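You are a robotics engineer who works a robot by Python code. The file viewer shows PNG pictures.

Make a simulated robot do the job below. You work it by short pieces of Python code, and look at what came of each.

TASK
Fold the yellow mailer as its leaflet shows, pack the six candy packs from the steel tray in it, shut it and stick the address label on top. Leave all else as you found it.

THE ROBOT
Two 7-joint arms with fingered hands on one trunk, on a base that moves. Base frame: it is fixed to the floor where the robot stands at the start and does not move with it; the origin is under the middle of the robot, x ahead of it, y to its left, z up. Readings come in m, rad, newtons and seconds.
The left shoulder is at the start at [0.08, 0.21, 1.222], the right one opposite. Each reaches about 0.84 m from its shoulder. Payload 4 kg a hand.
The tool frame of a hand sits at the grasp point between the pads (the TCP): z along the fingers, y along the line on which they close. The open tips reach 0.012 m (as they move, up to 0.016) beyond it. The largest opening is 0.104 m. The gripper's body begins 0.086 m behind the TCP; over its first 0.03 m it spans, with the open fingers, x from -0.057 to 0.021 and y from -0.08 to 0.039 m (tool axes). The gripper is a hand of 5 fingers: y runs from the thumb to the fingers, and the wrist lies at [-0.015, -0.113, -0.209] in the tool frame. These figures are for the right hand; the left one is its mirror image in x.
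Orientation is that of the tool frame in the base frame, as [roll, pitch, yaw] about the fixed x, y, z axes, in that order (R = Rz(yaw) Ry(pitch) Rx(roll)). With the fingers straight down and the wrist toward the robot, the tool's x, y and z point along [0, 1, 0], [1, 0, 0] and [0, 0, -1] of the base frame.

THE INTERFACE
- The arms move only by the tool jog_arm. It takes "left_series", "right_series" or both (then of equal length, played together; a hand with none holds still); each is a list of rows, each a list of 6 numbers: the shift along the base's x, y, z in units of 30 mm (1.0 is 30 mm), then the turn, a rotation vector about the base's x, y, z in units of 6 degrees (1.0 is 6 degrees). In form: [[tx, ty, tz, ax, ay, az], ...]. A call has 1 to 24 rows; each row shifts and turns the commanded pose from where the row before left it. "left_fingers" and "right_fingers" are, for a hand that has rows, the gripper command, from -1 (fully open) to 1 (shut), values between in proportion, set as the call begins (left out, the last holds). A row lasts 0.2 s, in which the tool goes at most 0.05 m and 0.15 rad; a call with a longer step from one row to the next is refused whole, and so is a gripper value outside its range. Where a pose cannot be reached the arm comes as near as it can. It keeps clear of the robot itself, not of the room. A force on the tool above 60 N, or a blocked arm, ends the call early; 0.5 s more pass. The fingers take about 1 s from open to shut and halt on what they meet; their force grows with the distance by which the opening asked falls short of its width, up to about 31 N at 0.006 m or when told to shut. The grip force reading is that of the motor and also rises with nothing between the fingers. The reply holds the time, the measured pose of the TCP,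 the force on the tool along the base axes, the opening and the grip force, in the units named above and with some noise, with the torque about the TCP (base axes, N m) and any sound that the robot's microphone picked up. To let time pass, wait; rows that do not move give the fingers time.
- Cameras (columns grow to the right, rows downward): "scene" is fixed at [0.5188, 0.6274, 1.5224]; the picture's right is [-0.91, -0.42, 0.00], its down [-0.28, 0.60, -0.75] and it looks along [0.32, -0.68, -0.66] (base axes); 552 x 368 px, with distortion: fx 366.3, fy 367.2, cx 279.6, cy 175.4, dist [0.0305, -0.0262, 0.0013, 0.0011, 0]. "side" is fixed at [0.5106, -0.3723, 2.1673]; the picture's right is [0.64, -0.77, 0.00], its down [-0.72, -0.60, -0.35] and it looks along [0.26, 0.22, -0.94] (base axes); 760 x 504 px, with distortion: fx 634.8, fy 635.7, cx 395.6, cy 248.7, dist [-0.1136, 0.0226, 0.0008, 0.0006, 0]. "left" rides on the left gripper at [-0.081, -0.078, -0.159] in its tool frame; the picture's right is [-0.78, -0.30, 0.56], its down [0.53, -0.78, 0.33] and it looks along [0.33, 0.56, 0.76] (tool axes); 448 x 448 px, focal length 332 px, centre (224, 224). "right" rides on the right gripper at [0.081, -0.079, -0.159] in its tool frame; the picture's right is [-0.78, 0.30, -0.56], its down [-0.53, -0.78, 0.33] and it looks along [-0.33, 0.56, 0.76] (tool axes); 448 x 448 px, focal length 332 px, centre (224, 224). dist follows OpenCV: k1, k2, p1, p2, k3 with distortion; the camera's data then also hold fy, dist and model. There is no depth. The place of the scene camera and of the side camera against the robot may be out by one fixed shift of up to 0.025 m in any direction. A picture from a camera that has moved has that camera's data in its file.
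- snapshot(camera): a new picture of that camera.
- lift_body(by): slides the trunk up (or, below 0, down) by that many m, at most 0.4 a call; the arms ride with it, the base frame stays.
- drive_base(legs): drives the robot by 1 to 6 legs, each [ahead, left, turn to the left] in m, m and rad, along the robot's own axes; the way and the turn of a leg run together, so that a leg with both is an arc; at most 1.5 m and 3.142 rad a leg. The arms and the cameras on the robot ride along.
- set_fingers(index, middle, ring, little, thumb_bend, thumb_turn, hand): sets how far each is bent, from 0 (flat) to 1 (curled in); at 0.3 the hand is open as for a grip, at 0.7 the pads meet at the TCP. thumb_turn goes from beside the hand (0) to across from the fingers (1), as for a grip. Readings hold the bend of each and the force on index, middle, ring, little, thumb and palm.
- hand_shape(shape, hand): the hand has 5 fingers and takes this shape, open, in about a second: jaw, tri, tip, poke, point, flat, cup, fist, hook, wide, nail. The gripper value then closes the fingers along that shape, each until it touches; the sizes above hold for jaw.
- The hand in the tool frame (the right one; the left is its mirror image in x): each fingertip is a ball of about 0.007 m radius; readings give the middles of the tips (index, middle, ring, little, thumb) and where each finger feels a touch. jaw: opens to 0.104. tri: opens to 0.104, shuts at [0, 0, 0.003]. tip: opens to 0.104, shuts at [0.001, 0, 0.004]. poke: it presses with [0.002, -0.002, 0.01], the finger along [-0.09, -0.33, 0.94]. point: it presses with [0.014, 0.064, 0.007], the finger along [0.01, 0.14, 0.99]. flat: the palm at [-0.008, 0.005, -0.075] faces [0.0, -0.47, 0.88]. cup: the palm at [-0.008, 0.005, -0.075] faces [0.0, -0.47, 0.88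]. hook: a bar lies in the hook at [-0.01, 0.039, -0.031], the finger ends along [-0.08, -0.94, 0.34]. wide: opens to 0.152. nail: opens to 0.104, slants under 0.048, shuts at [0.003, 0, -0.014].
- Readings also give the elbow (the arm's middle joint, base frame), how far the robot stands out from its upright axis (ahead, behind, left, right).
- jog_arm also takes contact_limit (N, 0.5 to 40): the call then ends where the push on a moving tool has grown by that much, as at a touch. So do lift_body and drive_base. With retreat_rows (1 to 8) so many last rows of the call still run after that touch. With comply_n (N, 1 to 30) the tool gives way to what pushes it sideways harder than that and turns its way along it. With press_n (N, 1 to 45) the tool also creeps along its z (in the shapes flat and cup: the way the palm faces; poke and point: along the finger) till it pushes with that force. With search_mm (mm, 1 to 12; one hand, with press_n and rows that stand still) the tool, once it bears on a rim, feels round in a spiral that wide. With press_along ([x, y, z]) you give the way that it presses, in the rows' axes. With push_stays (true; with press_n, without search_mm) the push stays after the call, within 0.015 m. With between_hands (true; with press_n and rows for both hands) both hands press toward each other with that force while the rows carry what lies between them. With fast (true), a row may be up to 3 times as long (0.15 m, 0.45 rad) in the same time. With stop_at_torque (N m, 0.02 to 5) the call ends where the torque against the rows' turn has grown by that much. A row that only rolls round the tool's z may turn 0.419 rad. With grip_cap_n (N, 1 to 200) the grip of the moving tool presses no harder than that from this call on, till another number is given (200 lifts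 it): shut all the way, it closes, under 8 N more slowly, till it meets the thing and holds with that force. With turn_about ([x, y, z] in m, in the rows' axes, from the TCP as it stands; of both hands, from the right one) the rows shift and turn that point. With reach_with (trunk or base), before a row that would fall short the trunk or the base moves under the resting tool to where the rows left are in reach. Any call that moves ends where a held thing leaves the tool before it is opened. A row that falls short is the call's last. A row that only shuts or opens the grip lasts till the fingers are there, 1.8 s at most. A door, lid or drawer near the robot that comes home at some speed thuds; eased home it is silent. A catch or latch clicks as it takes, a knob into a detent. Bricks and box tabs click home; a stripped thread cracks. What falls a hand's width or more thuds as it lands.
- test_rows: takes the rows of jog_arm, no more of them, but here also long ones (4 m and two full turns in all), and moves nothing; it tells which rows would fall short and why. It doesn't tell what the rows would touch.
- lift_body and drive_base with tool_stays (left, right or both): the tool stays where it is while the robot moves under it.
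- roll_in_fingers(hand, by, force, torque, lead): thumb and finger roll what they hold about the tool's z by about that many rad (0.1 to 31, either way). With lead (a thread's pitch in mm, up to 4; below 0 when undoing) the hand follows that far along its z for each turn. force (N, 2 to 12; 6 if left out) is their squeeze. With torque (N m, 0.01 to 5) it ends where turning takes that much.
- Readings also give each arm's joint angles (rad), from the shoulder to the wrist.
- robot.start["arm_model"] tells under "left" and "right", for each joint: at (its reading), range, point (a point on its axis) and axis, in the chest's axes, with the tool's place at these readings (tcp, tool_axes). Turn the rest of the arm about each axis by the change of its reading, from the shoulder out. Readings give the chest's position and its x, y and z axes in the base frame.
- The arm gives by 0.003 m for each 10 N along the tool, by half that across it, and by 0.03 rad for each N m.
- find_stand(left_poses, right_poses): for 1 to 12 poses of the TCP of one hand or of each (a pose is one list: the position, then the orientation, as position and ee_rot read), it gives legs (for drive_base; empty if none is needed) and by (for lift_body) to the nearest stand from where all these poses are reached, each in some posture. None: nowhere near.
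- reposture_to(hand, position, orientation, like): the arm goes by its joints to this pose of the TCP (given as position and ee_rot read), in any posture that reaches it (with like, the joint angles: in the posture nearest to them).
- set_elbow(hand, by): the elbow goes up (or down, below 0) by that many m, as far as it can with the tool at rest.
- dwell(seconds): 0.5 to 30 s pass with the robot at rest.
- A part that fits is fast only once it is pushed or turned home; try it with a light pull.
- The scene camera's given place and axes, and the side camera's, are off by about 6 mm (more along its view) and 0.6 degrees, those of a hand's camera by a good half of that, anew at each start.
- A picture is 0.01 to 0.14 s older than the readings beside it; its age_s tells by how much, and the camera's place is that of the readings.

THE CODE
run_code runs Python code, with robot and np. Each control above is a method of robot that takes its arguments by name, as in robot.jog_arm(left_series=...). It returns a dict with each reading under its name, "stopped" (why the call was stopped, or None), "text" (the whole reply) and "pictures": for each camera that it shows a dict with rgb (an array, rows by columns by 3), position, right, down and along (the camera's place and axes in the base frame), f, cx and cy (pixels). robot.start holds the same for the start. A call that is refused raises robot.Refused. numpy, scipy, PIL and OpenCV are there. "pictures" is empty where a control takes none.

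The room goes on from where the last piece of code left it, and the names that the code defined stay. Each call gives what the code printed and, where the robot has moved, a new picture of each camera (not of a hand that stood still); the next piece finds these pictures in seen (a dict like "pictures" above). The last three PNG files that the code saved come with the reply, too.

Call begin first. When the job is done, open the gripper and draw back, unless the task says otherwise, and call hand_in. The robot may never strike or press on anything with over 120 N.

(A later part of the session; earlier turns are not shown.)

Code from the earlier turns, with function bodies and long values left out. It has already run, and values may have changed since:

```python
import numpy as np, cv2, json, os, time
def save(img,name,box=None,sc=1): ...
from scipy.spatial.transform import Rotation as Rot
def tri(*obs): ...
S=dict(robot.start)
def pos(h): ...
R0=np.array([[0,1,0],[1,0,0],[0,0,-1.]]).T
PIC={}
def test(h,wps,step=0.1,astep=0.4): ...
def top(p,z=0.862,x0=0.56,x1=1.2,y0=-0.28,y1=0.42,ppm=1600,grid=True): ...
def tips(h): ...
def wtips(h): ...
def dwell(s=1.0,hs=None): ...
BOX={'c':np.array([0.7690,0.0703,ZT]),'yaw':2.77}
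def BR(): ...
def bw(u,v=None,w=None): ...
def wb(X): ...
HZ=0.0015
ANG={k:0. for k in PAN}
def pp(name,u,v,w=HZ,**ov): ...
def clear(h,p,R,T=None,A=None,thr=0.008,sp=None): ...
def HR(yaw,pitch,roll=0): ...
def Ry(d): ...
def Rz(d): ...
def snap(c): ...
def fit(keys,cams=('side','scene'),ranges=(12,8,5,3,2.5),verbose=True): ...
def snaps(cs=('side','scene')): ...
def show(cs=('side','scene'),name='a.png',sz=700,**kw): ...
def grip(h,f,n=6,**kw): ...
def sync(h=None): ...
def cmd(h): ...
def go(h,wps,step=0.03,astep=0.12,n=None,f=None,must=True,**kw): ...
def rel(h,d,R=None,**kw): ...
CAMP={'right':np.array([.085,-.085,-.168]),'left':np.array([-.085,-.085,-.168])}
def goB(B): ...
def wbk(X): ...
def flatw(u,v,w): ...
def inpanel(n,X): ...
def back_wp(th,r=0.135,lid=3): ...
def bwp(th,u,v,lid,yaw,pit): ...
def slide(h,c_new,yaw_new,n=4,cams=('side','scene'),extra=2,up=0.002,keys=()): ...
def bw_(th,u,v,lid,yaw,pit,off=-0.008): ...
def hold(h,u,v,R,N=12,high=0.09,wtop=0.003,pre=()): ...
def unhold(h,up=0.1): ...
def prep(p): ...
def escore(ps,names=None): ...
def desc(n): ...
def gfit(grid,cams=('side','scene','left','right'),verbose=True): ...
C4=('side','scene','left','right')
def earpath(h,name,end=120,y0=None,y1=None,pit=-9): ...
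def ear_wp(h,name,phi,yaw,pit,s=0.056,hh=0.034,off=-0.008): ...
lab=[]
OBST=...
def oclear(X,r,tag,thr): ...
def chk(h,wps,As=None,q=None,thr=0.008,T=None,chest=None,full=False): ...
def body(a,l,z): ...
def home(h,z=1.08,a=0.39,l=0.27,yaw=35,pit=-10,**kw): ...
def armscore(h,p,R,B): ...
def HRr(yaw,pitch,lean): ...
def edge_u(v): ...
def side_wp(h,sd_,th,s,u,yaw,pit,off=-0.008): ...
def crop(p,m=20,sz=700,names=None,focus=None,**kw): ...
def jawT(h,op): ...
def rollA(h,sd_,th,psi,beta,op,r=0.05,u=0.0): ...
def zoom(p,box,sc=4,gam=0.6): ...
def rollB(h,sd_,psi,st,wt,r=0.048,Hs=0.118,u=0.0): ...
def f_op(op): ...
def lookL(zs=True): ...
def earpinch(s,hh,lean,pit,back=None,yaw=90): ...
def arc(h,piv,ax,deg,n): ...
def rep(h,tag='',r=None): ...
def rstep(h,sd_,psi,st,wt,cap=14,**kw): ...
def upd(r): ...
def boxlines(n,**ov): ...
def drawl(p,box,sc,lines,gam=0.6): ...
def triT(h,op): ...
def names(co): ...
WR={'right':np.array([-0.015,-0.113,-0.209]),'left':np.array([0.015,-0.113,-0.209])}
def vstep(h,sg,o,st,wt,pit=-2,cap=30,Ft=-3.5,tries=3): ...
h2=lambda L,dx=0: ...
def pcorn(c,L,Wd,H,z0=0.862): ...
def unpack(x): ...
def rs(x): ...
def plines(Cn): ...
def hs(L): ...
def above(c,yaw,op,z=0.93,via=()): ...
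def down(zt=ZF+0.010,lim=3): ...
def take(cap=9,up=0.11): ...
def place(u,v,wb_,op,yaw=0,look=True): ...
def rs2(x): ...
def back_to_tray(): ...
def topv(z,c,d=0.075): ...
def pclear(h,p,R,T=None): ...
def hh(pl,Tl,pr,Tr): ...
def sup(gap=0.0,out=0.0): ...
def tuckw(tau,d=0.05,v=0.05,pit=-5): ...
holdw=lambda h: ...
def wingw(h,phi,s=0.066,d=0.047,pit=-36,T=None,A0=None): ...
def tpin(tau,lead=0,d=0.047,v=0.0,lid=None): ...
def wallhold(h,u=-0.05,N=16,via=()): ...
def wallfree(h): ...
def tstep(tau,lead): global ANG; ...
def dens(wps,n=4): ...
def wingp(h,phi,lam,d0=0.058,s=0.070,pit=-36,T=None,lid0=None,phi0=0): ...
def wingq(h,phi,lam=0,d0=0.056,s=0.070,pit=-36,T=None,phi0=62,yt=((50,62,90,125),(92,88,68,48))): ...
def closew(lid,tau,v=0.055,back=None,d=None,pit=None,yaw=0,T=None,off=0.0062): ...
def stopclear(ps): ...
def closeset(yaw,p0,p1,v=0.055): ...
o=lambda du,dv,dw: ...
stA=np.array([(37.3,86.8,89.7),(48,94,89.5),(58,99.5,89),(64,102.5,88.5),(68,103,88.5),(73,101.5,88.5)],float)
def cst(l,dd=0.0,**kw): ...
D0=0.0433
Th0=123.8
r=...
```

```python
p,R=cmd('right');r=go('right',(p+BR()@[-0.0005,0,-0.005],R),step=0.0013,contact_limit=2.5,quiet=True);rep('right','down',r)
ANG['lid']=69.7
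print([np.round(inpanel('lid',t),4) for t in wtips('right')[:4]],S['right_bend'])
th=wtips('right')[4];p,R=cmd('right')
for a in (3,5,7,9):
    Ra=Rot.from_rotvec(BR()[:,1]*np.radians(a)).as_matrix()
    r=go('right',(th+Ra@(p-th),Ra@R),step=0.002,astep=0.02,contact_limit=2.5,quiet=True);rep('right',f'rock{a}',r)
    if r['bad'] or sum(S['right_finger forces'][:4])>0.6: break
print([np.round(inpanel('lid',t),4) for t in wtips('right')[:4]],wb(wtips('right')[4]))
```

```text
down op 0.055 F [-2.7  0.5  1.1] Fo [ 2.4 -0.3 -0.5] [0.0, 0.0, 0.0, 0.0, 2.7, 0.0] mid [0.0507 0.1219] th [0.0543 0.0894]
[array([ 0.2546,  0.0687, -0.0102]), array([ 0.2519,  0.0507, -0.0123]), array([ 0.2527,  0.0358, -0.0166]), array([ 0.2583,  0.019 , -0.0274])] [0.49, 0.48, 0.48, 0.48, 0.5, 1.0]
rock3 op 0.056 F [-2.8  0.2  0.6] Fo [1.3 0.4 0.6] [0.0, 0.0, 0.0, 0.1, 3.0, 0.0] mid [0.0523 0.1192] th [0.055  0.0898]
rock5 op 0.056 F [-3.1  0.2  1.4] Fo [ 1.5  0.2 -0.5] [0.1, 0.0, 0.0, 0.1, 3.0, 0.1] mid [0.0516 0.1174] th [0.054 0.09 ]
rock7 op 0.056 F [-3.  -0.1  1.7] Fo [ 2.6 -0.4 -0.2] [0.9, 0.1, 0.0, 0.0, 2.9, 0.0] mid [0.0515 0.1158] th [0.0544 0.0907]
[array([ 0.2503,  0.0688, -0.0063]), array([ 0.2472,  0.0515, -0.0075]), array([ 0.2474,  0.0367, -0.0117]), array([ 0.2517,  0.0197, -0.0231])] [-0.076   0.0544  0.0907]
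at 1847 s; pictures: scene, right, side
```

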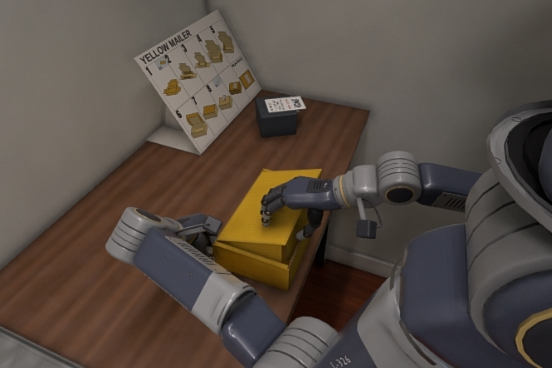

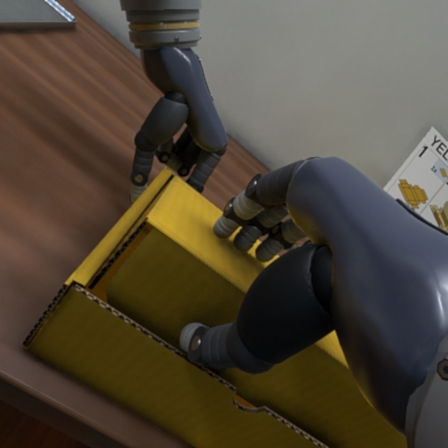

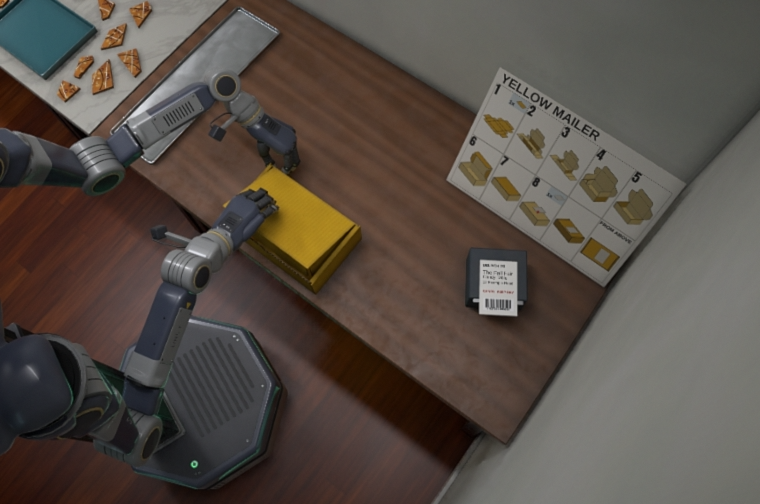

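```python
r=upd(robot.set_fingers(hand='right',thumb_bend=0.3));rep('right','thumb off',r);print(tips('right'),wb(wtips('right')[4]))
hp=pp('lid',0.1515,0,HZ);ax=-BR()[:,1]
I0=wtips('right')[0];p0,Rc=cmd('right')
def lidpush(a,pit=0):
    Ra=Rot.from_rotvec(ax*np.radians(a)).as_matrix();X=hp+Ra@(I0-hp)
    Rp=Rot.from_rotvec(BR()[:,1]*np.radians(pit)).as_matrix()
    return (X+Rp@(p0-I0),Rp@Rc)
for a in (5,10,15,20):
    ps=lidpush(a,a*0.3);print(a,np.round(wb(ps[0]+ps[1]@tips('right')[0]),4),clear('right',*ps,A={**ANG,'lid':70+a,'tuck':104-a*0.7},thr=0.012))
for a in (5,10,15):
    r=go('right',lidpush(a,a*0.3),step=0.002,contact_limit=6,quiet=True);f_=rep('right',f'push{a}',r)
    if r['bad'] or f_>9: break
snaps(C4);ANG['tuck']=94;gfit({'lid':range(70,92,2)});fit(['x','y','yaw','front','back','lid'],C4,ranges=(4,3,2.5));show(C4,sz=500)
```

```text
thumb off op 0.080 F [-0.3 -0.4  0. ] Fo [1.2 0.4 0. ] [0.2, 0.1, 0.0, 0.1, 0.0, 0.0] mid [0.0522 0.114 ] th [0.0486 0.0817]
[[ 0.0068  0.0356  0.0041]
 [-0.0118  0.0352  0.0043]
 [-0.0266  0.0361 -0.0001]
 [-0.0431  0.0385 -0.0126]
 [-0.0038 -0.0589  0.0011]] [-0.0964  0.0486  0.0817]
5 [-0.0132  0.071   0.108 ] {'lid': ('middle3', 1)}
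10 [-0.0156  0.071   0.1   ] {'lid': ('middle3', 0)}
15 [-0.0174  0.071   0.0917] {'lid': ('middle3', 0)}
20 [-0.0184  0.071   0.0833] {'lid': ('middle3', 0)}
push5 op 0.081 F [0.3 0.  1.8] Fo [ 0.9  0.2 -0.1] [0.8, 1.3, 0.1, 0.0, 0.0, 0.0] mid [0.0527 0.109 ] th [0.0481 0.077 ]
push10 op 0.081 F [0.7 0.3 2.1] Fo [ 0.9 -0.2  0.4] [0.3, 1.4, 0.0, 0.0, 0.0, 0.0] mid [0.0519 0.0995] th [0.0475 0.0703]
push15 op 0.080 F [ 0.4 -0.4  2.6] Fo [ 1.2 -0.   0.2] [0.1, 2.4, 0.0, 0.0, 0.0, 0.1] mid [0.0524 0.0938] th [0.0477 0.067 ]
gfit ['lid'] [(161, [84.0]), (148, [90.0]), (145, [86.0]), (143, [82.0])]
fit {'x': '760.2±0.2', 'y': '124.8±0.1', 'yaw': '3.5±0.1', 'front': '93.2±0.3', 'back': '90.5±0.2', 'lid': '83.5±0.3'} n [239, 199, 77, 158] med 1.1
at 1854 s; pictures: scene, right, side, a.png
```

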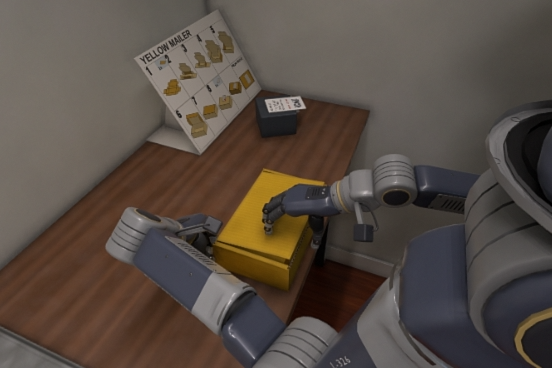

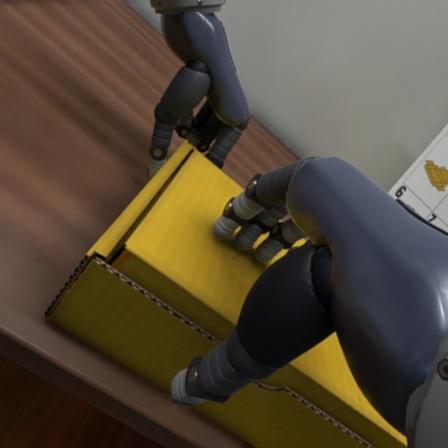

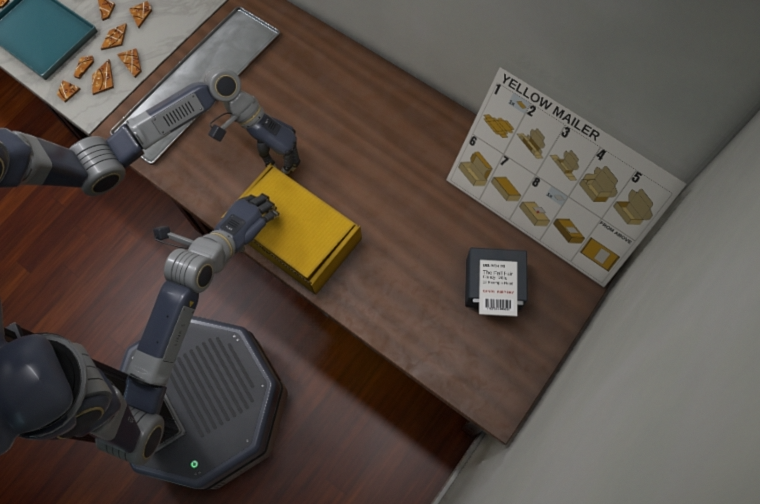

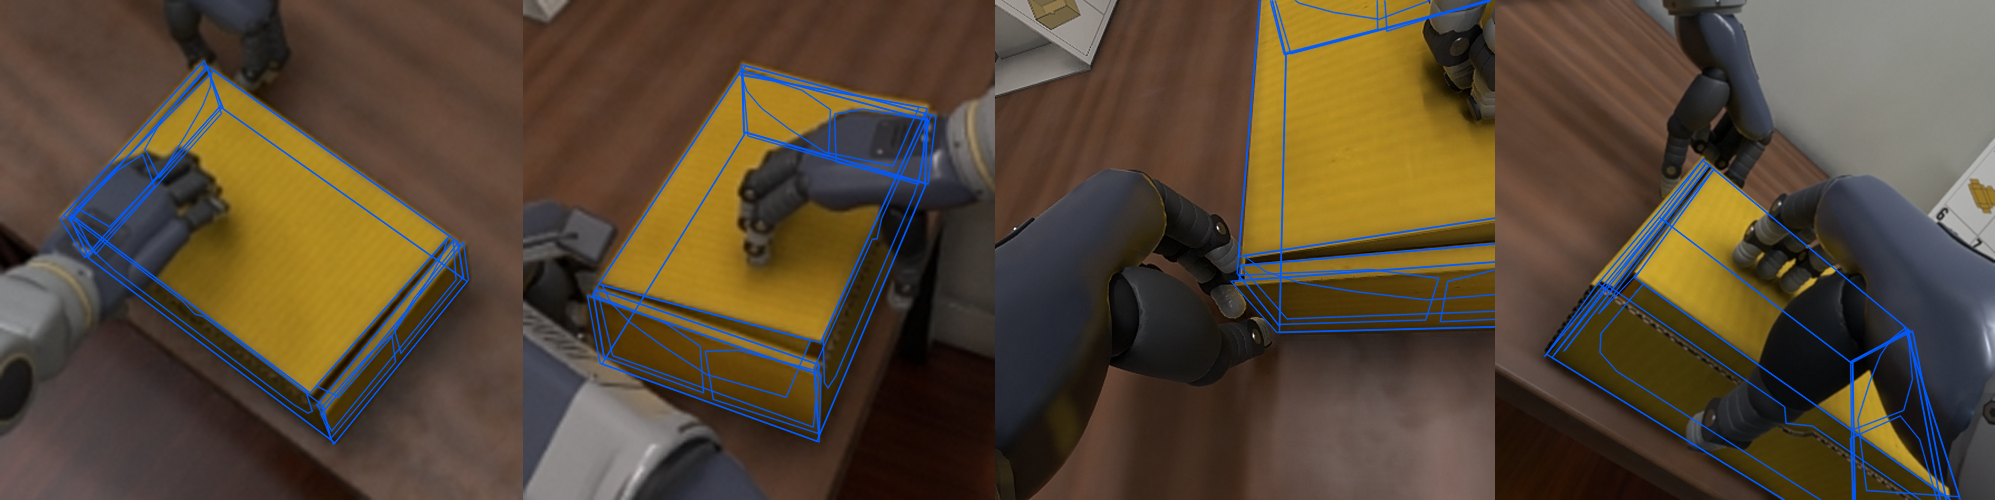

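```python
for a in (17,19,20.5,22,23.5):
    r=go('right',lidpush(a,4.5),step=0.0012,contact_limit=5,quiet=True);f_=rep('right',f'push{a}',r)
    if r['bad'] or f_>7: break
print(wb(wtips('right')))
snaps(C4);ANG['tuck']=90;gfit({'lid':range(84,96,1)});fit(['x','y','yaw','front','back','lid'],C4,ranges=(4,3,2.5));show(C4,sz=500)
```

```text
push17 op 0.080 F [ 1.2 -0.6  2.6] Fo [ 0.6  0.4 -0.3] [0.0, 2.4, 0.0, 0.1, 0.0, 0.0] mid [0.0527 0.0896] th [0.048  0.0638]
push19 op 0.080 F [ 0.7 -0.5  1.6] Fo [ 0.6  0.5 -0.5] [0.0, 1.6, 0.1, 0.0, 0.0, 0.0] mid [0.0522 0.0851] th [0.0473 0.0587]
push20.5 op 0.080 F [ 1.  -0.2  1.9] Fo [ 0.6 -0.  -0.8] [0.0, 2.0, 0.0, 0.0, 0.0, 0.0] mid [0.0532 0.0845] th [0.0483 0.0579]
push22 op 0.080 F [0.6 0.2 1.5] Fo [ 0.9 -0.1 -0.3] [0.0, 2.2, 0.0, 0.0, 0.1, 0.0] mid [0.0541 0.0804] th [0.0493 0.054 ]
push23.5 op 0.080 F [-0.7  0.4  6. ] Fo [1.  0.3 0.2] [0.0, 5.9, 0.0, 0.1, 0.1, 0.0] mid [0.0518 0.0805] th [0.0468 0.0532]
[[-0.0186  0.0692  0.0803]
 [-0.0145  0.0518  0.0805]
 [-0.0148  0.0359  0.0836]
 [-0.0141  0.019   0.0958]
 [-0.107   0.0468  0.0532]]
gfit ['lid'] [(171, [89.0]), (156, [90.0]), (155, [88.0]), (154, [87.0])]
fit {'x': '760.6±0.2', 'y': '124.8±0.1', 'yaw': '3.6±0.1', 'front': '89.2±0.2', 'back': '91.0±0.3', 'lid': '89.8±0.4'} n [227, 204, 77, 176] med 0.91
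at 1861 s; pictures: scene, right, side, a.png
```

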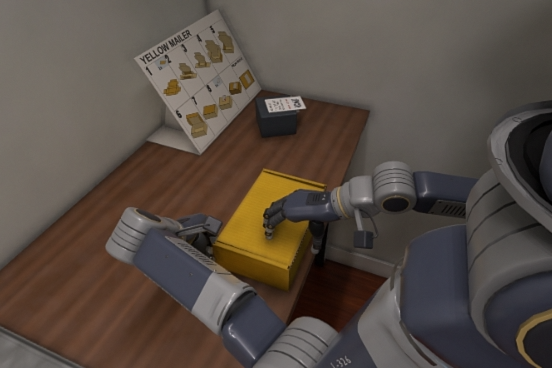

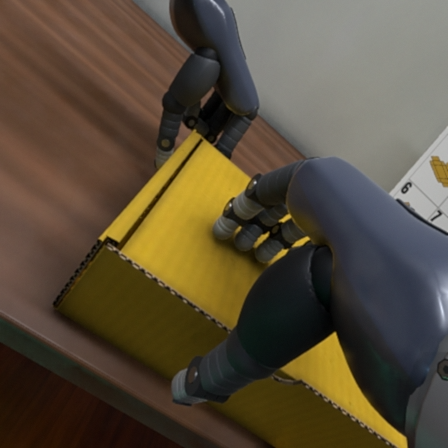

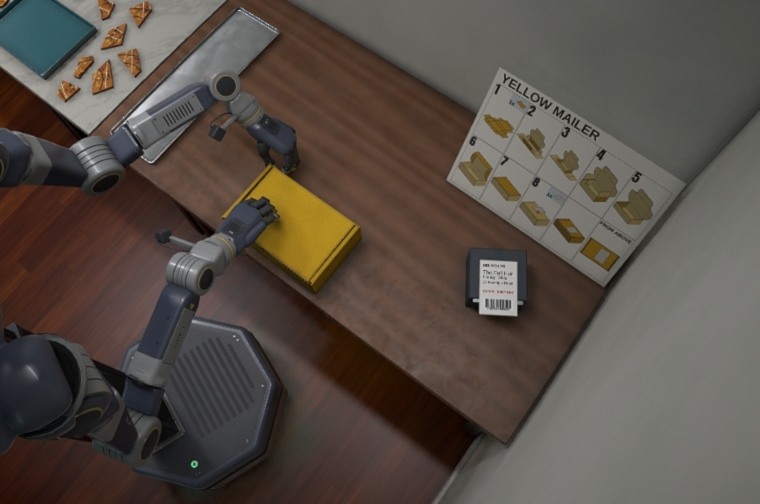

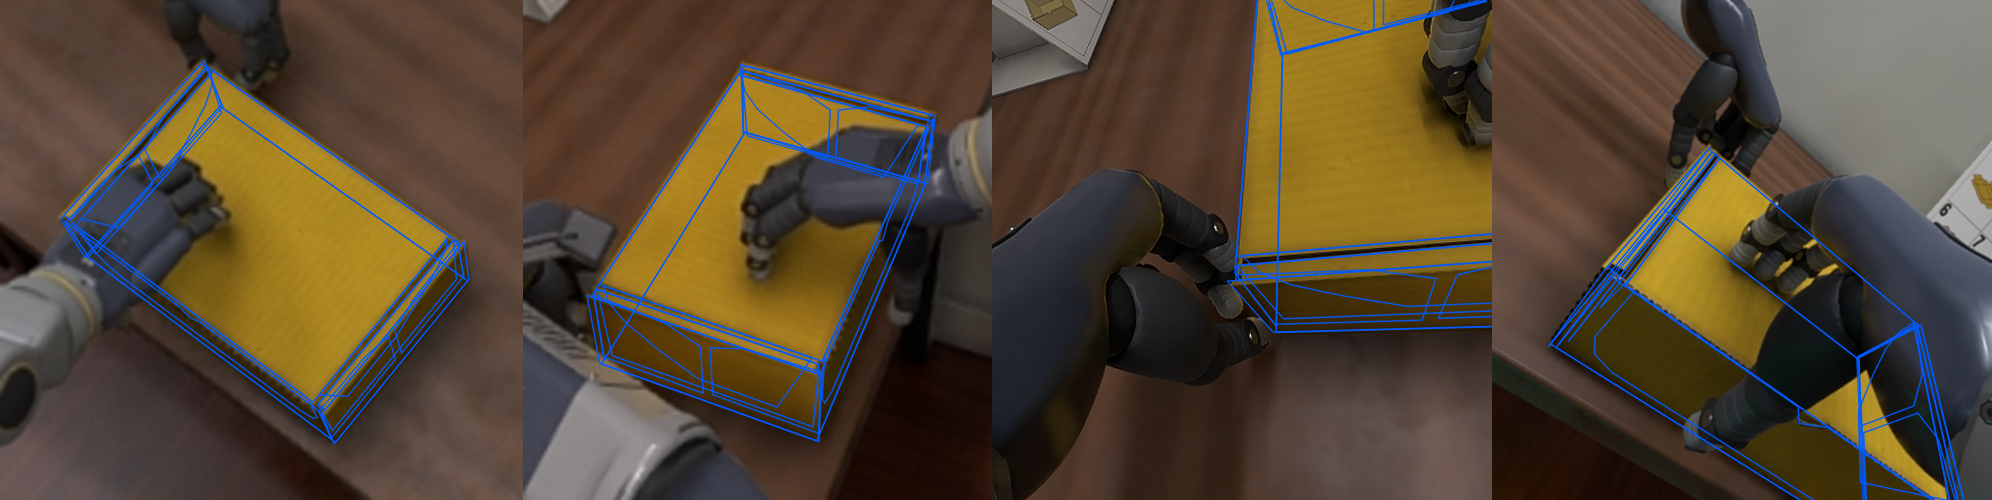

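```python
dwell(1.5)
rel('right',(0,0,0.012),step=0.002,quiet=True);rel('right',(0,0,0.05),step=0.01,quiet=True)
sync('left');go('left',[o(0.012,0,0),o(0.02,0.04,0.04),(bw(0.06,0.22,0.16),HR(-70,-10,-10)),(bw(-0.02,0.26,0.17),HR(-60,-15,0))],step=0.015,quiet=True)
go('right',[(bw(-0.08,-0.12,0.2),HR(30,-25))],quiet=True)
dwell(4)
snaps(C4);gfit({'lid':range(80,96,1)});fit(['x','y','yaw','front','back','lid'],C4,ranges=(4,3,2.5));show(C4,sz=500)
save(hs([zoom(PIC['scene'],(200,150,350,300),5),zoom(PIC['side'],(200,150,380,310),4.5)]),'b.png')
```

```text
gfit ['lid'] [(283, [89.0]), (267, [88.0]), (259, [87.0]), (255, [86.0])]
fit {'x': '760.9±0.1', 'y': '124.6±0.1', 'yaw': '3.6±0.1', 'front': '88.9±0.2', 'back': '91.5±0.2', 'lid': '89.4±0.2'} n [233, 296, 304, 254] med 0.99
at 1876 s; pictures: scene, right, left, side, a.png, b.png
```

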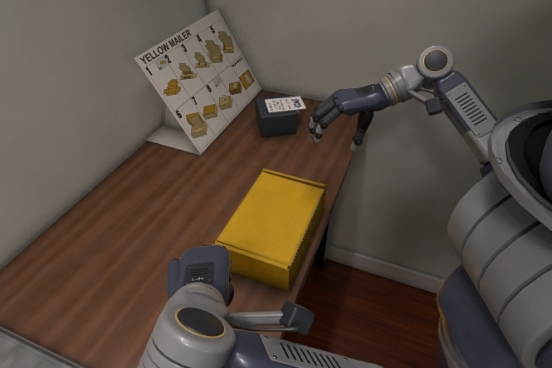

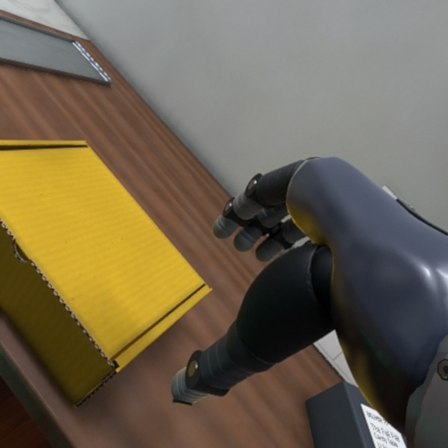

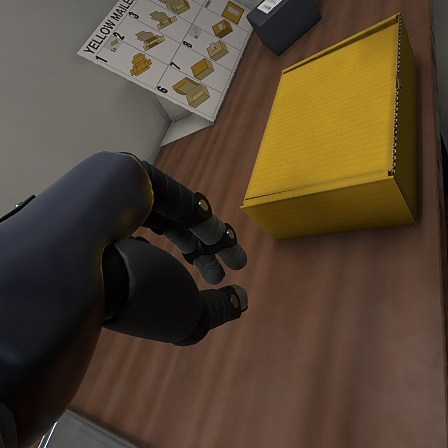

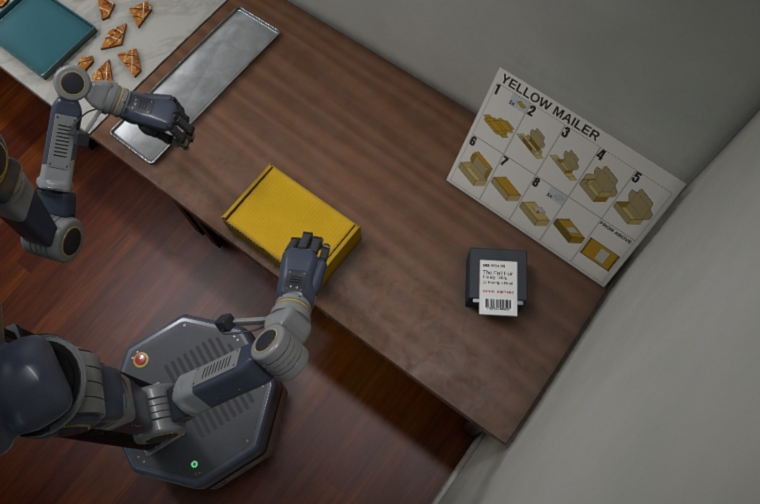

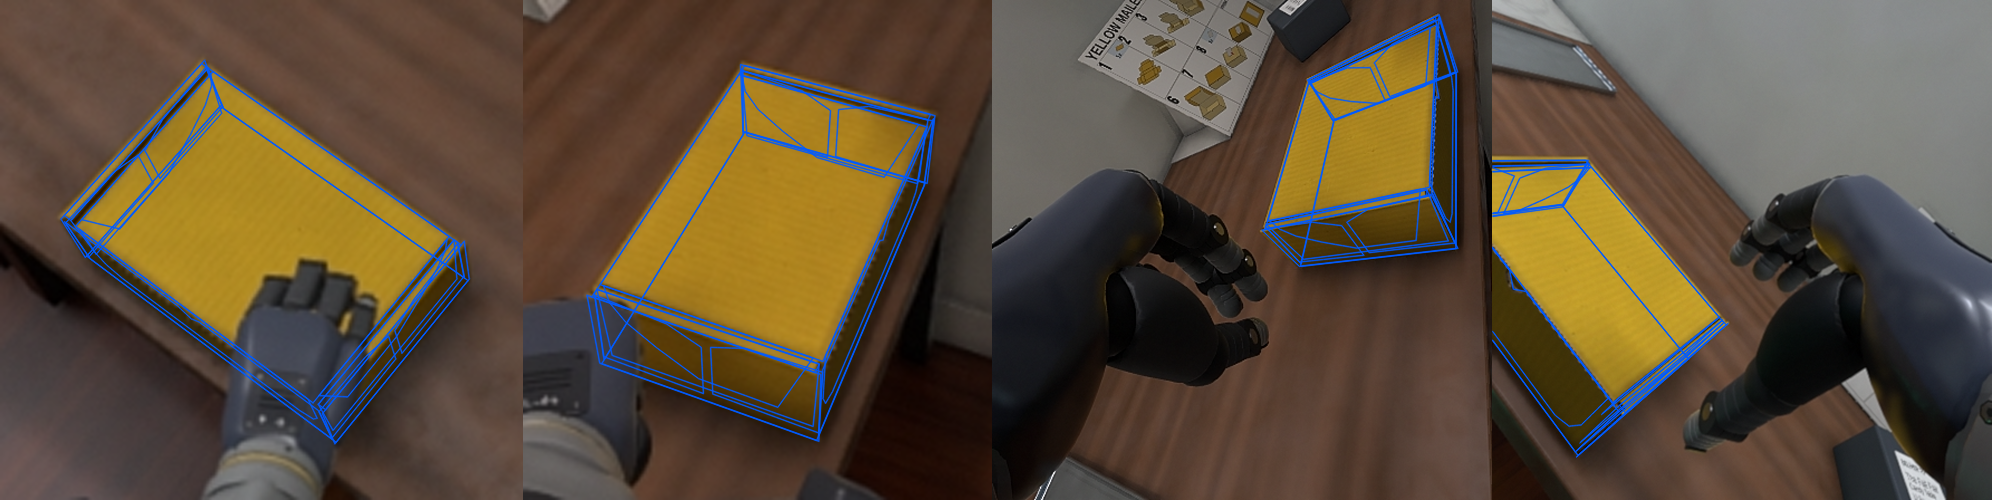

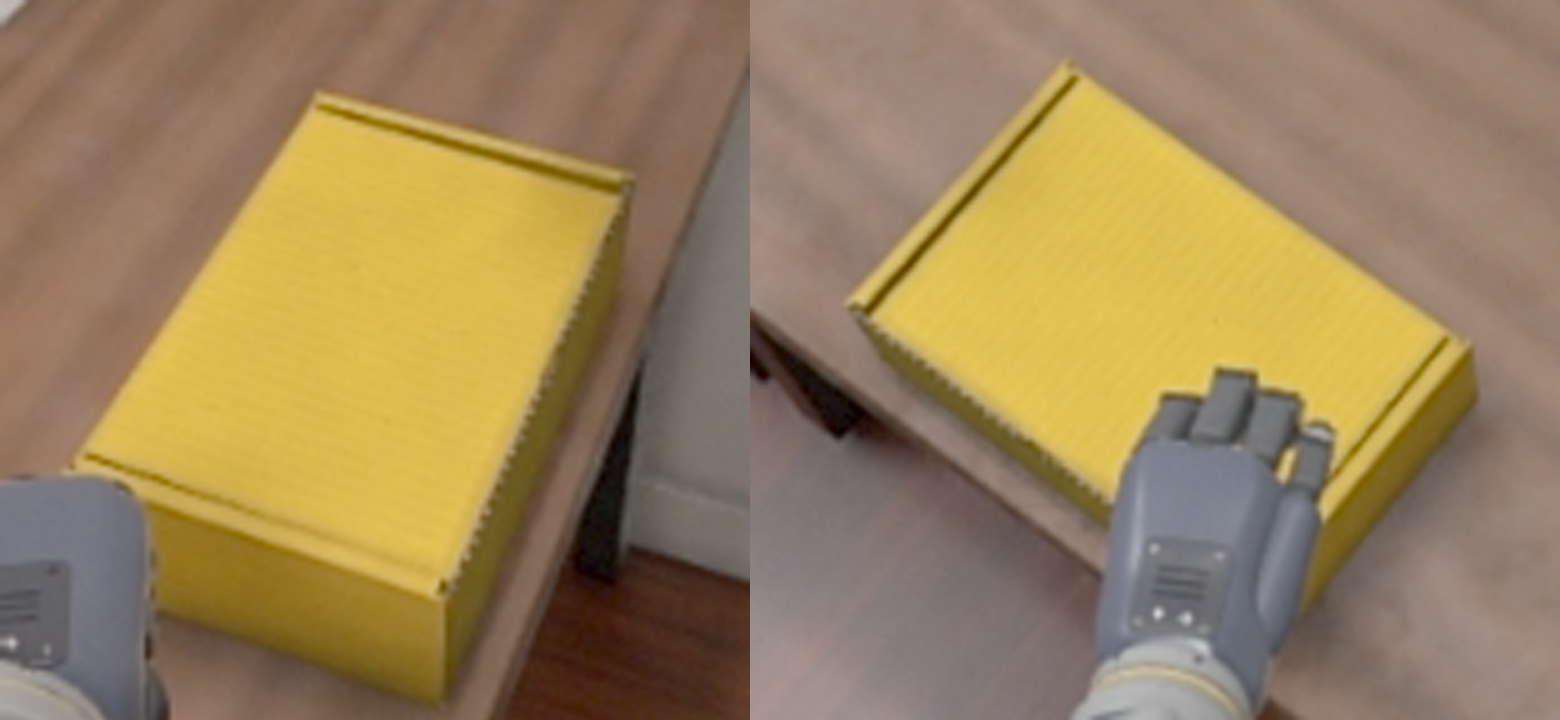

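```python
grip('right',f_op(0.05),n=5,quiet=True)
home('left',z=1.1,a=0.37);home('right',z=1.1,a=0.40,l=0.2,yaw=20,pit=-25)
goB([0.27,0.03,0.0,1.34]);print(S['stands out'],pos('left'),pos('right'),S['right_elbow'])
import inspect;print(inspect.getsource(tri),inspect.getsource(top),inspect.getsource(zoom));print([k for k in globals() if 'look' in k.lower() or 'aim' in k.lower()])
```

```text
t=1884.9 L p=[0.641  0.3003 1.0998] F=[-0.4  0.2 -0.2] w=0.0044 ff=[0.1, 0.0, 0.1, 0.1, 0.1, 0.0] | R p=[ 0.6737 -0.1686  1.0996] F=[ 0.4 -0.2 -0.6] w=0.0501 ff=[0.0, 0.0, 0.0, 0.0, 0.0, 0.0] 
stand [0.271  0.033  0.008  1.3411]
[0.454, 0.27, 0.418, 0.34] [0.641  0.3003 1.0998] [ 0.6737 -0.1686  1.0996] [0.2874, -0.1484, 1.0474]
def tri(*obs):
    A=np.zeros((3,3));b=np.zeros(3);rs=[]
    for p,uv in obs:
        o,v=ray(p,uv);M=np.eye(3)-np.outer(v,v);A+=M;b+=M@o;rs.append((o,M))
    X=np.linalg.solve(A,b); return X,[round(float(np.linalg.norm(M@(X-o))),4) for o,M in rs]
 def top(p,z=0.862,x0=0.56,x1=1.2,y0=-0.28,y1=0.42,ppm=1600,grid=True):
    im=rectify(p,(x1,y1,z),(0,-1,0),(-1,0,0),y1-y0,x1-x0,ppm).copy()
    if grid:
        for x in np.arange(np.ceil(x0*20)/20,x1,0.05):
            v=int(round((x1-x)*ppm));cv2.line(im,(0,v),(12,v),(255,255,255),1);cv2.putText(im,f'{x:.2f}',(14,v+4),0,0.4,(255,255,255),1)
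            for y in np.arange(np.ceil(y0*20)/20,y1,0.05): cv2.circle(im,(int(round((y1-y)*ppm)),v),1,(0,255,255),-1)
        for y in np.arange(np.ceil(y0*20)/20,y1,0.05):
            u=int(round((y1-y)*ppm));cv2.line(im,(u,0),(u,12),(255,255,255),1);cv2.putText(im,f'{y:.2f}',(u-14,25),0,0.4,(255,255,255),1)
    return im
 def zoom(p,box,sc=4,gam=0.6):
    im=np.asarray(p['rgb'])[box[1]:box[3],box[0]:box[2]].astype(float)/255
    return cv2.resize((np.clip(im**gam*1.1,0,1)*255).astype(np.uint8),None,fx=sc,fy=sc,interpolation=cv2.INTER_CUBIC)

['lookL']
at 1885 s; pictures: scene, right, left, side
```

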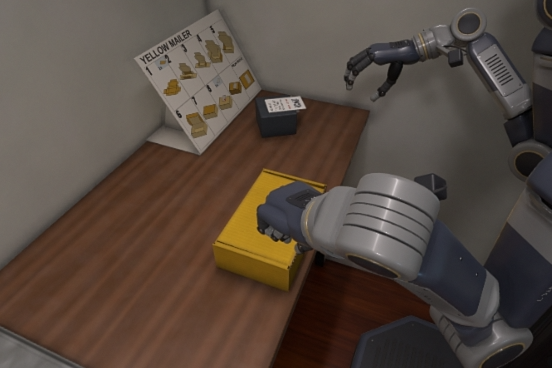

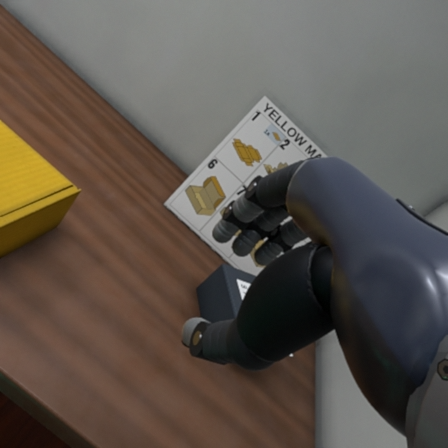

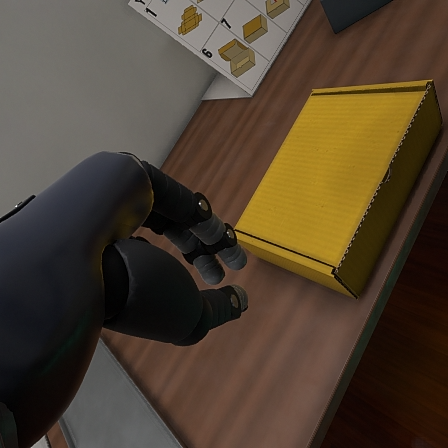

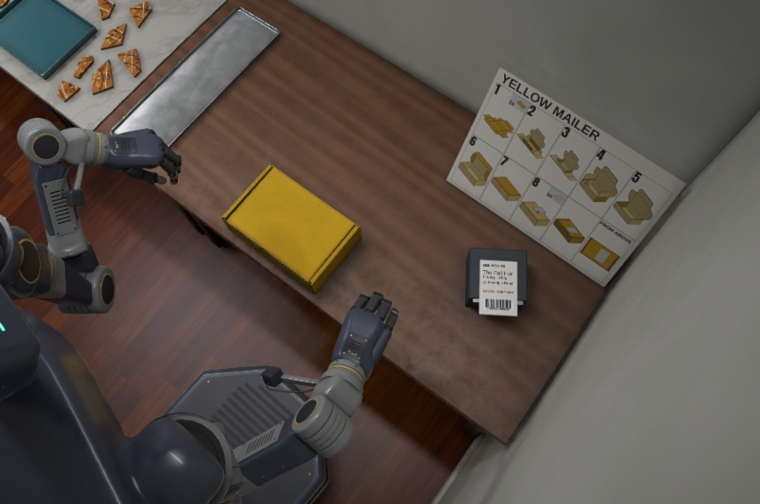

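```python
cr,cd,ca=np.array([-0.78,0.30,-0.56]),np.array([-0.53,-0.78,0.33]),np.array([-0.33,0.56,0.76])
def aimR(cam,tgt,Rn,px=(140,150)):
    d=ca+cr*(px[0]-224)/332+cd*(px[1]-224)/332;d/=np.linalg.norm(d)
    a=Rn@d;b=np.array(tgt)-np.array(cam);b/=np.linalg.norm(b);v=np.cross(a,b)
    R=Rot.from_rotvec(v/np.linalg.norm(v)*np.arccos(a@b)).as_matrix()@Rn
    return np.array(cam)-R@CAMP['right'],R
Lc=np.mean(lab,0);print(lab,Lc,OBST)
Lc=np.array([Lc[0],Lc[1],0.9335])
V=[aimR((0.76,-0.19,1.13),Lc,Rz(-20)@Ry(-30)@R0),aimR((0.70,-0.17,0.98),Lc+[-0.02,-0.015,-0.01],Rz(-25)@Ry(-55)@R0),aimR((0.86,-0.12,1.16),(1.11,-0.33,0.96),Rz(-30)@Ry(-50)@R0)]
for v in V: print(np.round(v[0],3),np.round(v[0]+v[1]@WR['right'],3))
chk('right',dens([cmd('right')]+V,2),thr=0.03,full=True);test('right',V);
```

```text
[array([ 0.9504, -0.2314,  0.9334]), array([ 0.9955, -0.2929,  0.9345]), array([ 0.9025, -0.3617,  0.9343]), array([ 0.8591, -0.2998,  0.9324])] [ 0.9269 -0.2964  0.9336] {'printer': ([(0.959, -0.2), (1.031, -0.294), (0.9455, -0.357), (0.875, -0.264)], 0.932), 'label': ([(np.float64(0.9503825960639534), np.float64(-0.23138587797383645)), (np.float64(0.9955405308188273), np.float64(-0.2928776554222957)), (np.float64(0.9024624168031096), np.float64(-0.3616542297310848)), (np.float64(0.8590953589939276), np.float64(-0.2997926920690126))], 0.936), 'tray': ([(np.float64(0.663438384155169), np.float64(0.6429477640796917)), (np.float64(0.6705250369445865), np.float64(0.49854220978014324)), (np.float64(1.135550073910406), np.float64(0.53416189218082)), (np.float64(1.1239292744273626), np.float64(0.6730303007416121))], 0.895), 'leaflet': ([(1.075, -0.04), (1.1, -0.47), (1.26, -0.46), (1.235, -0.03)], 1.0)}
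[ 0.808 -0.323  0.979] [ 0.687 -0.261  1.175]
[ 0.796 -0.336  0.903] [ 0.605 -0.227  0.995]
[ 0.913 -0.275  1.034] [ 0.767 -0.173  1.192]
0 [ 0.741 -0.246  1.04 ]  [ 0.4  0.  -0.1  2.1  0.2 -1.2 -0.2] {}
1 [ 0.808 -0.323  0.979]  [ 0.3  0.3 -0.1  1.6 -0.2 -1.2  0.2] {}
2 [ 0.802 -0.33   0.941]  [ 0.3  0.1 -0.1  1.6 -0.5 -0.7  0.5] {}
3 [ 0.796 -0.336  0.903]  [ 0.3 -0.1 -0.1  1.4 -1.5 -0.4  1.6] {'table': 'thumb3:13'}
4 [ 0.855 -0.305  0.969]  [ 0.3  0.2 -0.2  1.5 -0.8 -0.8  0.9] {'label': 'thumb3:25'}
5 [ 0.913 -0.275  1.034]  [ 0.2  0.6 -0.2  1.4 -0.6 -1.2  0.8] {}
every row is in reach
right fingertips at the last pose, as now bent (base frame): [[0.942, -0.289, 1.041], [0.931, -0.302, 1.042], [0.921, -0.315, 1.046], [0.91, -0.326, 1.059], [0.889, -0.257, 1.02]]
at 1885 s; pictures: scene, side
```

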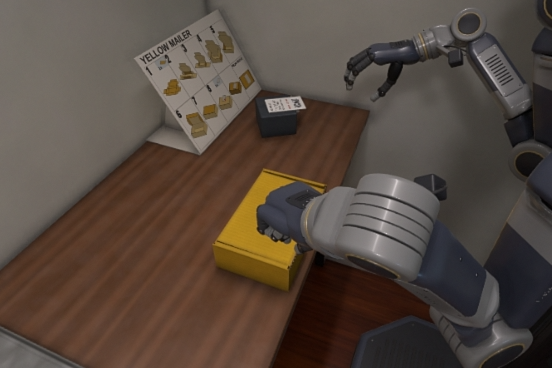

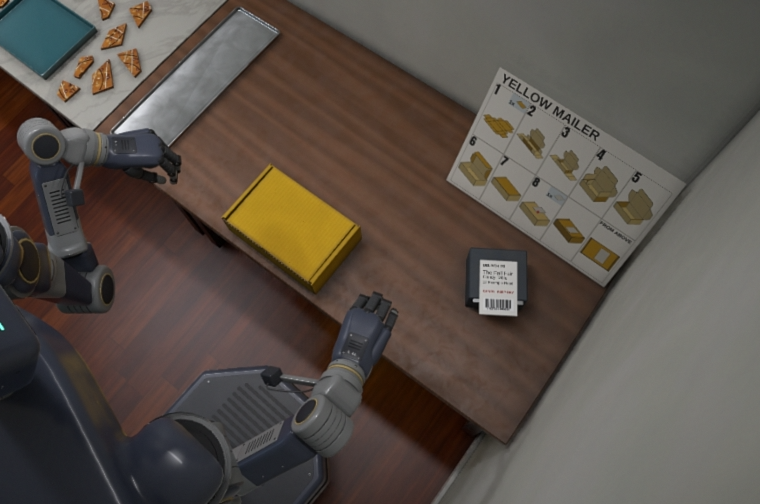

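```python
V[1]=aimR((0.69,-0.17,0.985),Lc+[-0.02,-0.015,0.0],Rz(-25)@Ry(-55)@R0)
V[2]=aimR((0.87,-0.12,1.18),(1.12,-0.31,0.98),Rz(-30)@Ry(-50)@R0)
LP=[]
for i in (2,0,1):
    go('right',V[i],quiet=True);dwell(0.8);LP.append(snap('right'))
save(hs([zoom(LP[1],(0,0,300,300),3),zoom(LP[2],(0,0,300,300),3)]),'a.png')
save(zoom(LP[0],(0,0,448,448),2.6),'b.png')
```

```text
at 1894 s; pictures: scene, right, side, a.png, b.png
```

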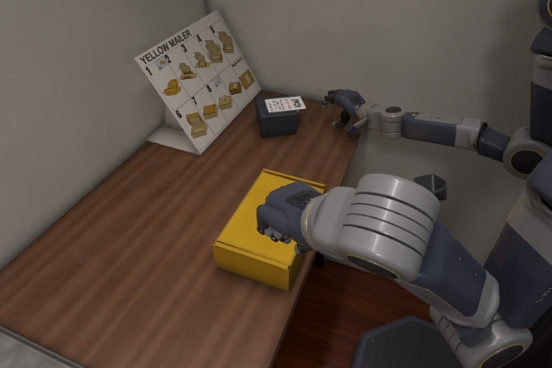

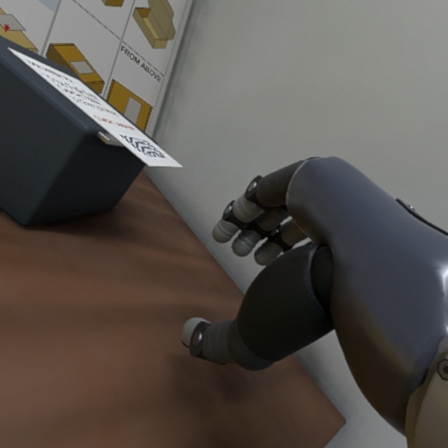

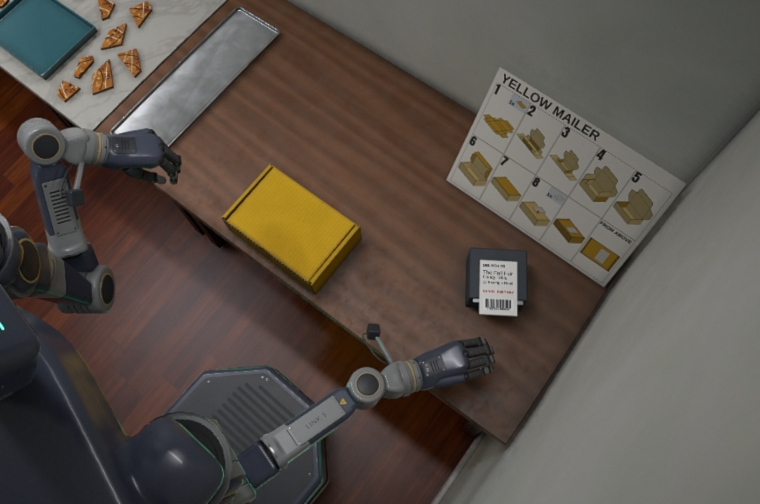

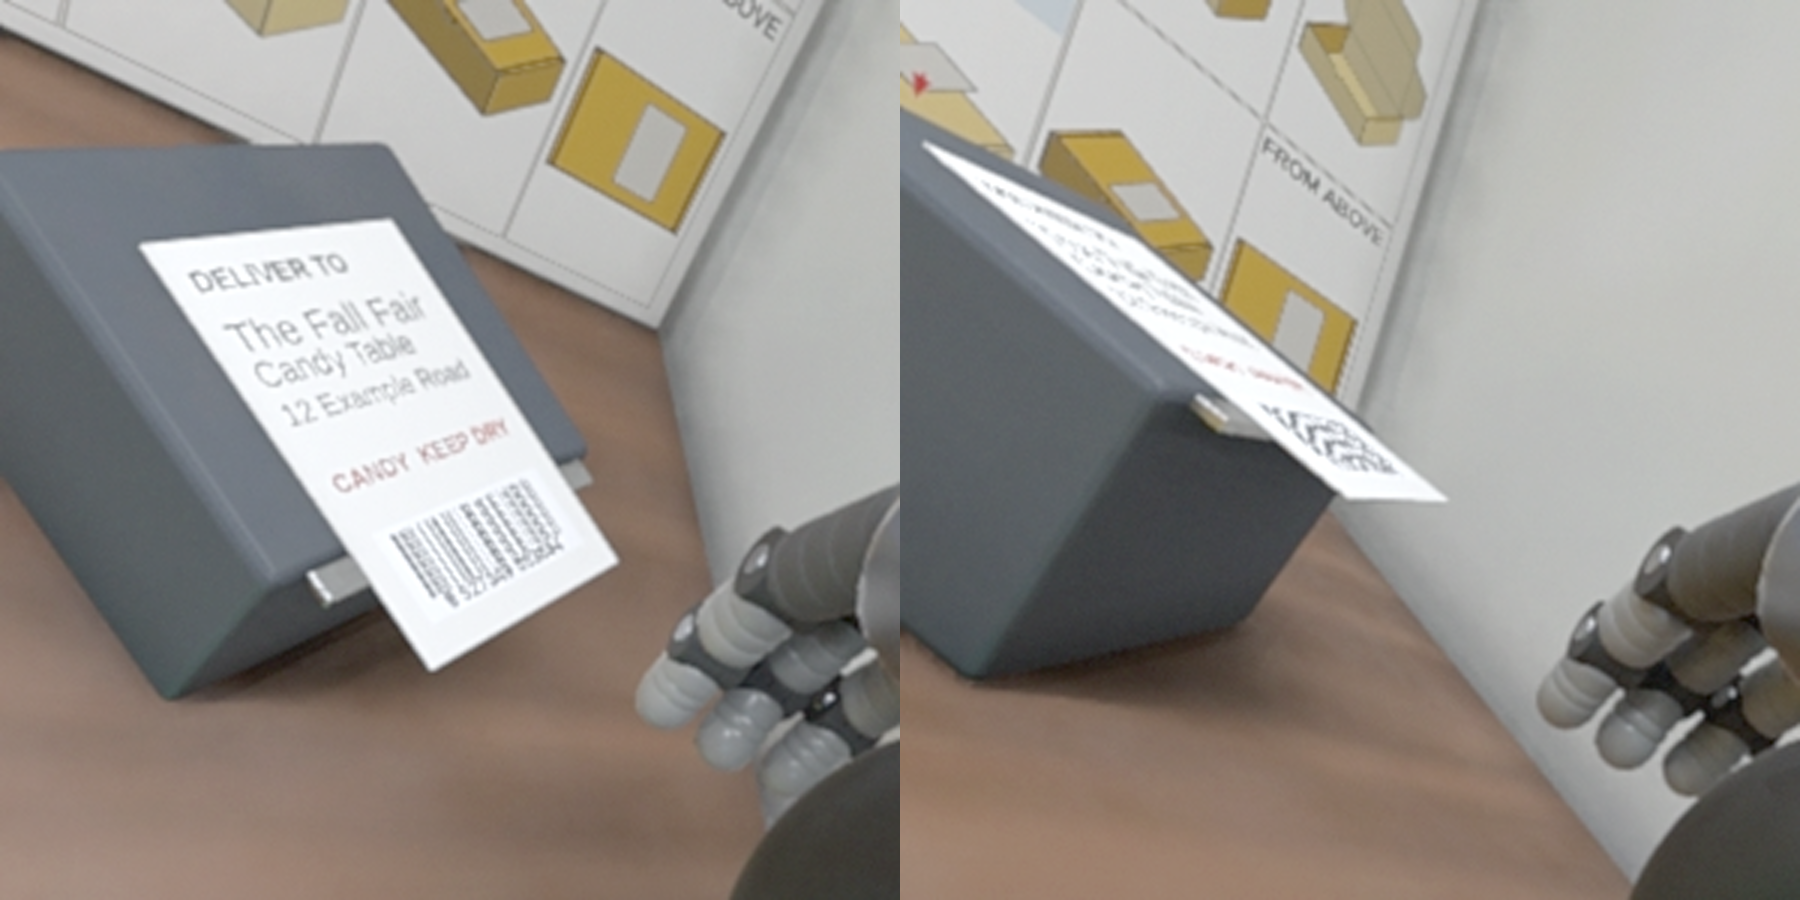

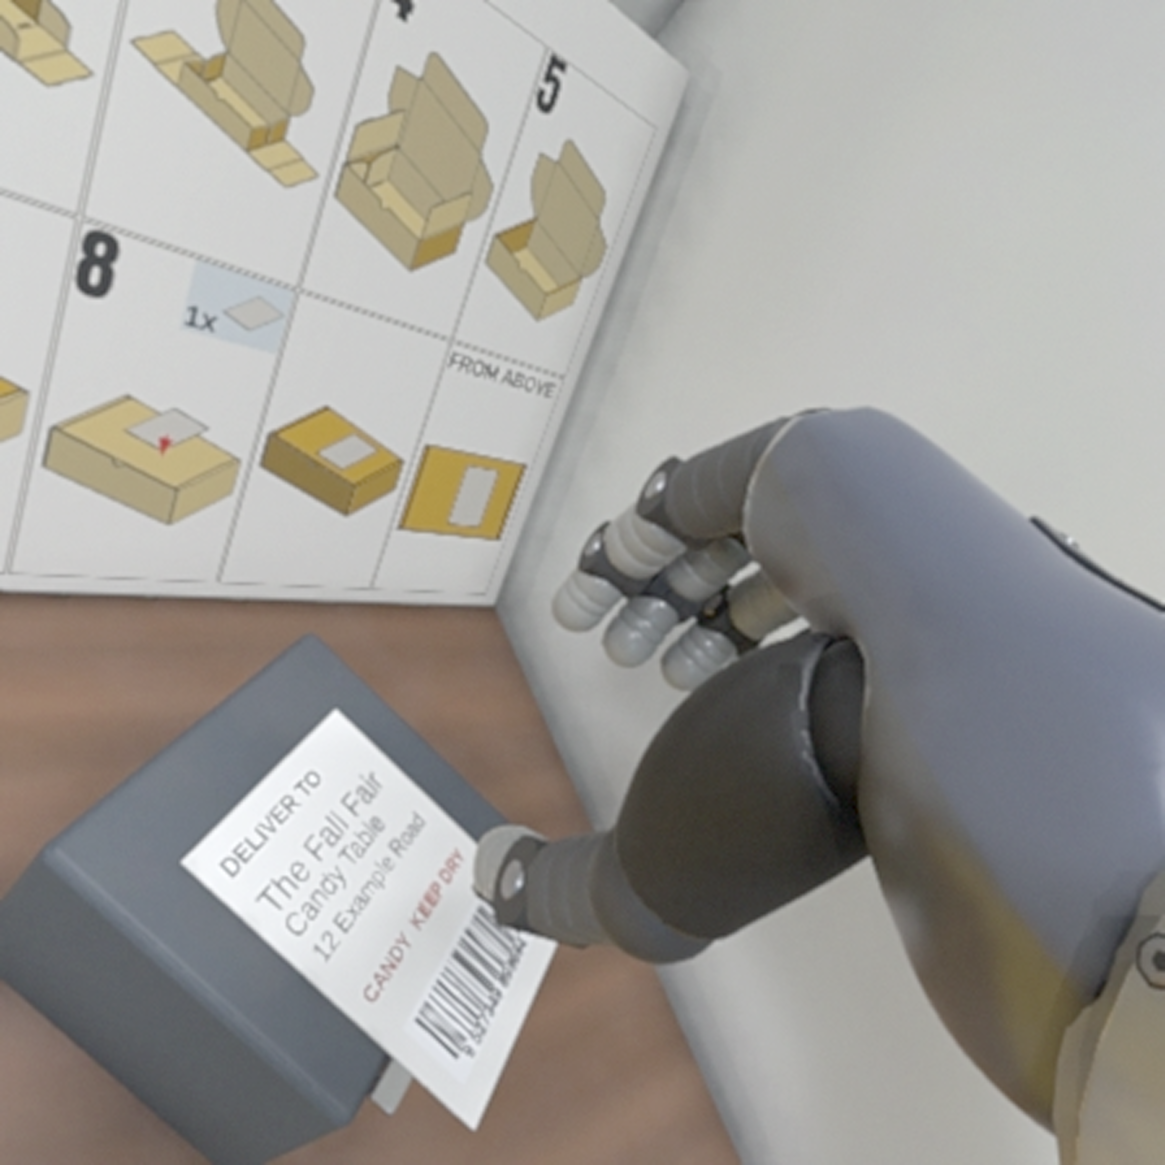

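```python
z3=lambda x,y,s=3:((x+.5)/s-.5,(y+.5)/s-.5)
FL=tri((LP[1],z3(138,244)),(LP[2],z3(22,143)),(LP[0],z3(180,860,2.6)))
FR=tri((LP[1],z3(393,217)),(LP[0],z3(337,709,2.6)))
NR=tri((LP[1],z3(620,563)),(LP[2],z3(548,500)),(LP[0],z3(557,941,2.6)))
NL=tri((LP[1],z3(433,670)),(LP[2],z3(443,499)),(LP[0],z3(474,1131,2.6)))
for n,x in zip(('FL','FR','NR','NL'),(FL,FR,NR,NL)): print(n,x)
print('bar tip',tri((LP[1],z3(328,598)),(LP[2],z3(326,422)),(LP[0],z3(391,1111,2.6))),'bar root',tri((LP[1],z3(309,571)),(LP[2],z3(297,396))))
print('printer corner',tri((LP[1],z3(271,580)),(LP[2],z3(260,388)),(LP[0],z3(350,1118,2.6))))
print(np.linalg.norm(FL[0]-NL[0]),np.linalg.norm(NR[0]-NL[0]),np.linalg.norm(FR[0]-FL[0]))
# leaflet top view, rectified by the box outline
im=zoom(LP[1],(0,0,300,300),3);src=np.float32([[597,48],[726,133],[674,231],[547,162]]);H=cv2.getPerspectiveTransform(src,np.float32([[40,40],[536,40],[536,360],[40,360]]))
save(cv2.warpPerspective(im,H,(576,400)),'a.png')
q_=cv2.perspectiveTransform(np.float32([[[649,103],[686,128],[651,207],[612,185]]]),H)[0];print('label v',(288-q_[:,0])/2,'u',(200-q_[:,1])/2)
```

```text
FL (array([ 0.9523, -0.2336,  0.9351]), [0.0004, 0.0002, 0.0003])
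FR (array([ 0.9981, -0.2957,  0.9355]), [0.0004, 0.0004])
NR (array([ 0.9023, -0.3607,  0.9362]), [0.0022, 0.0001, 0.0022])
NL (array([ 0.8596, -0.3025,  0.9348]), [0.0005, 0.0006, 0.0002])
bar tip (array([ 0.873 , -0.2786,  0.9339]), [0.0003, 0.0004, 0.0]) bar root (array([ 0.8786, -0.274 ,  0.9343]), [0.0002, 0.0002])
printer corner (array([ 0.8753, -0.2662,  0.9331]), [0.0003, 0.0003, 0.0004])
0.11551404562498362 0.07221426857157161 0.07710832363378976
label v [ 16.3383 -57.4098 -65.544   12.734 ] u [ 57.5024  56.0493 -65.0263 -64.494 ]
at 1894 s; pictures: a.png
```

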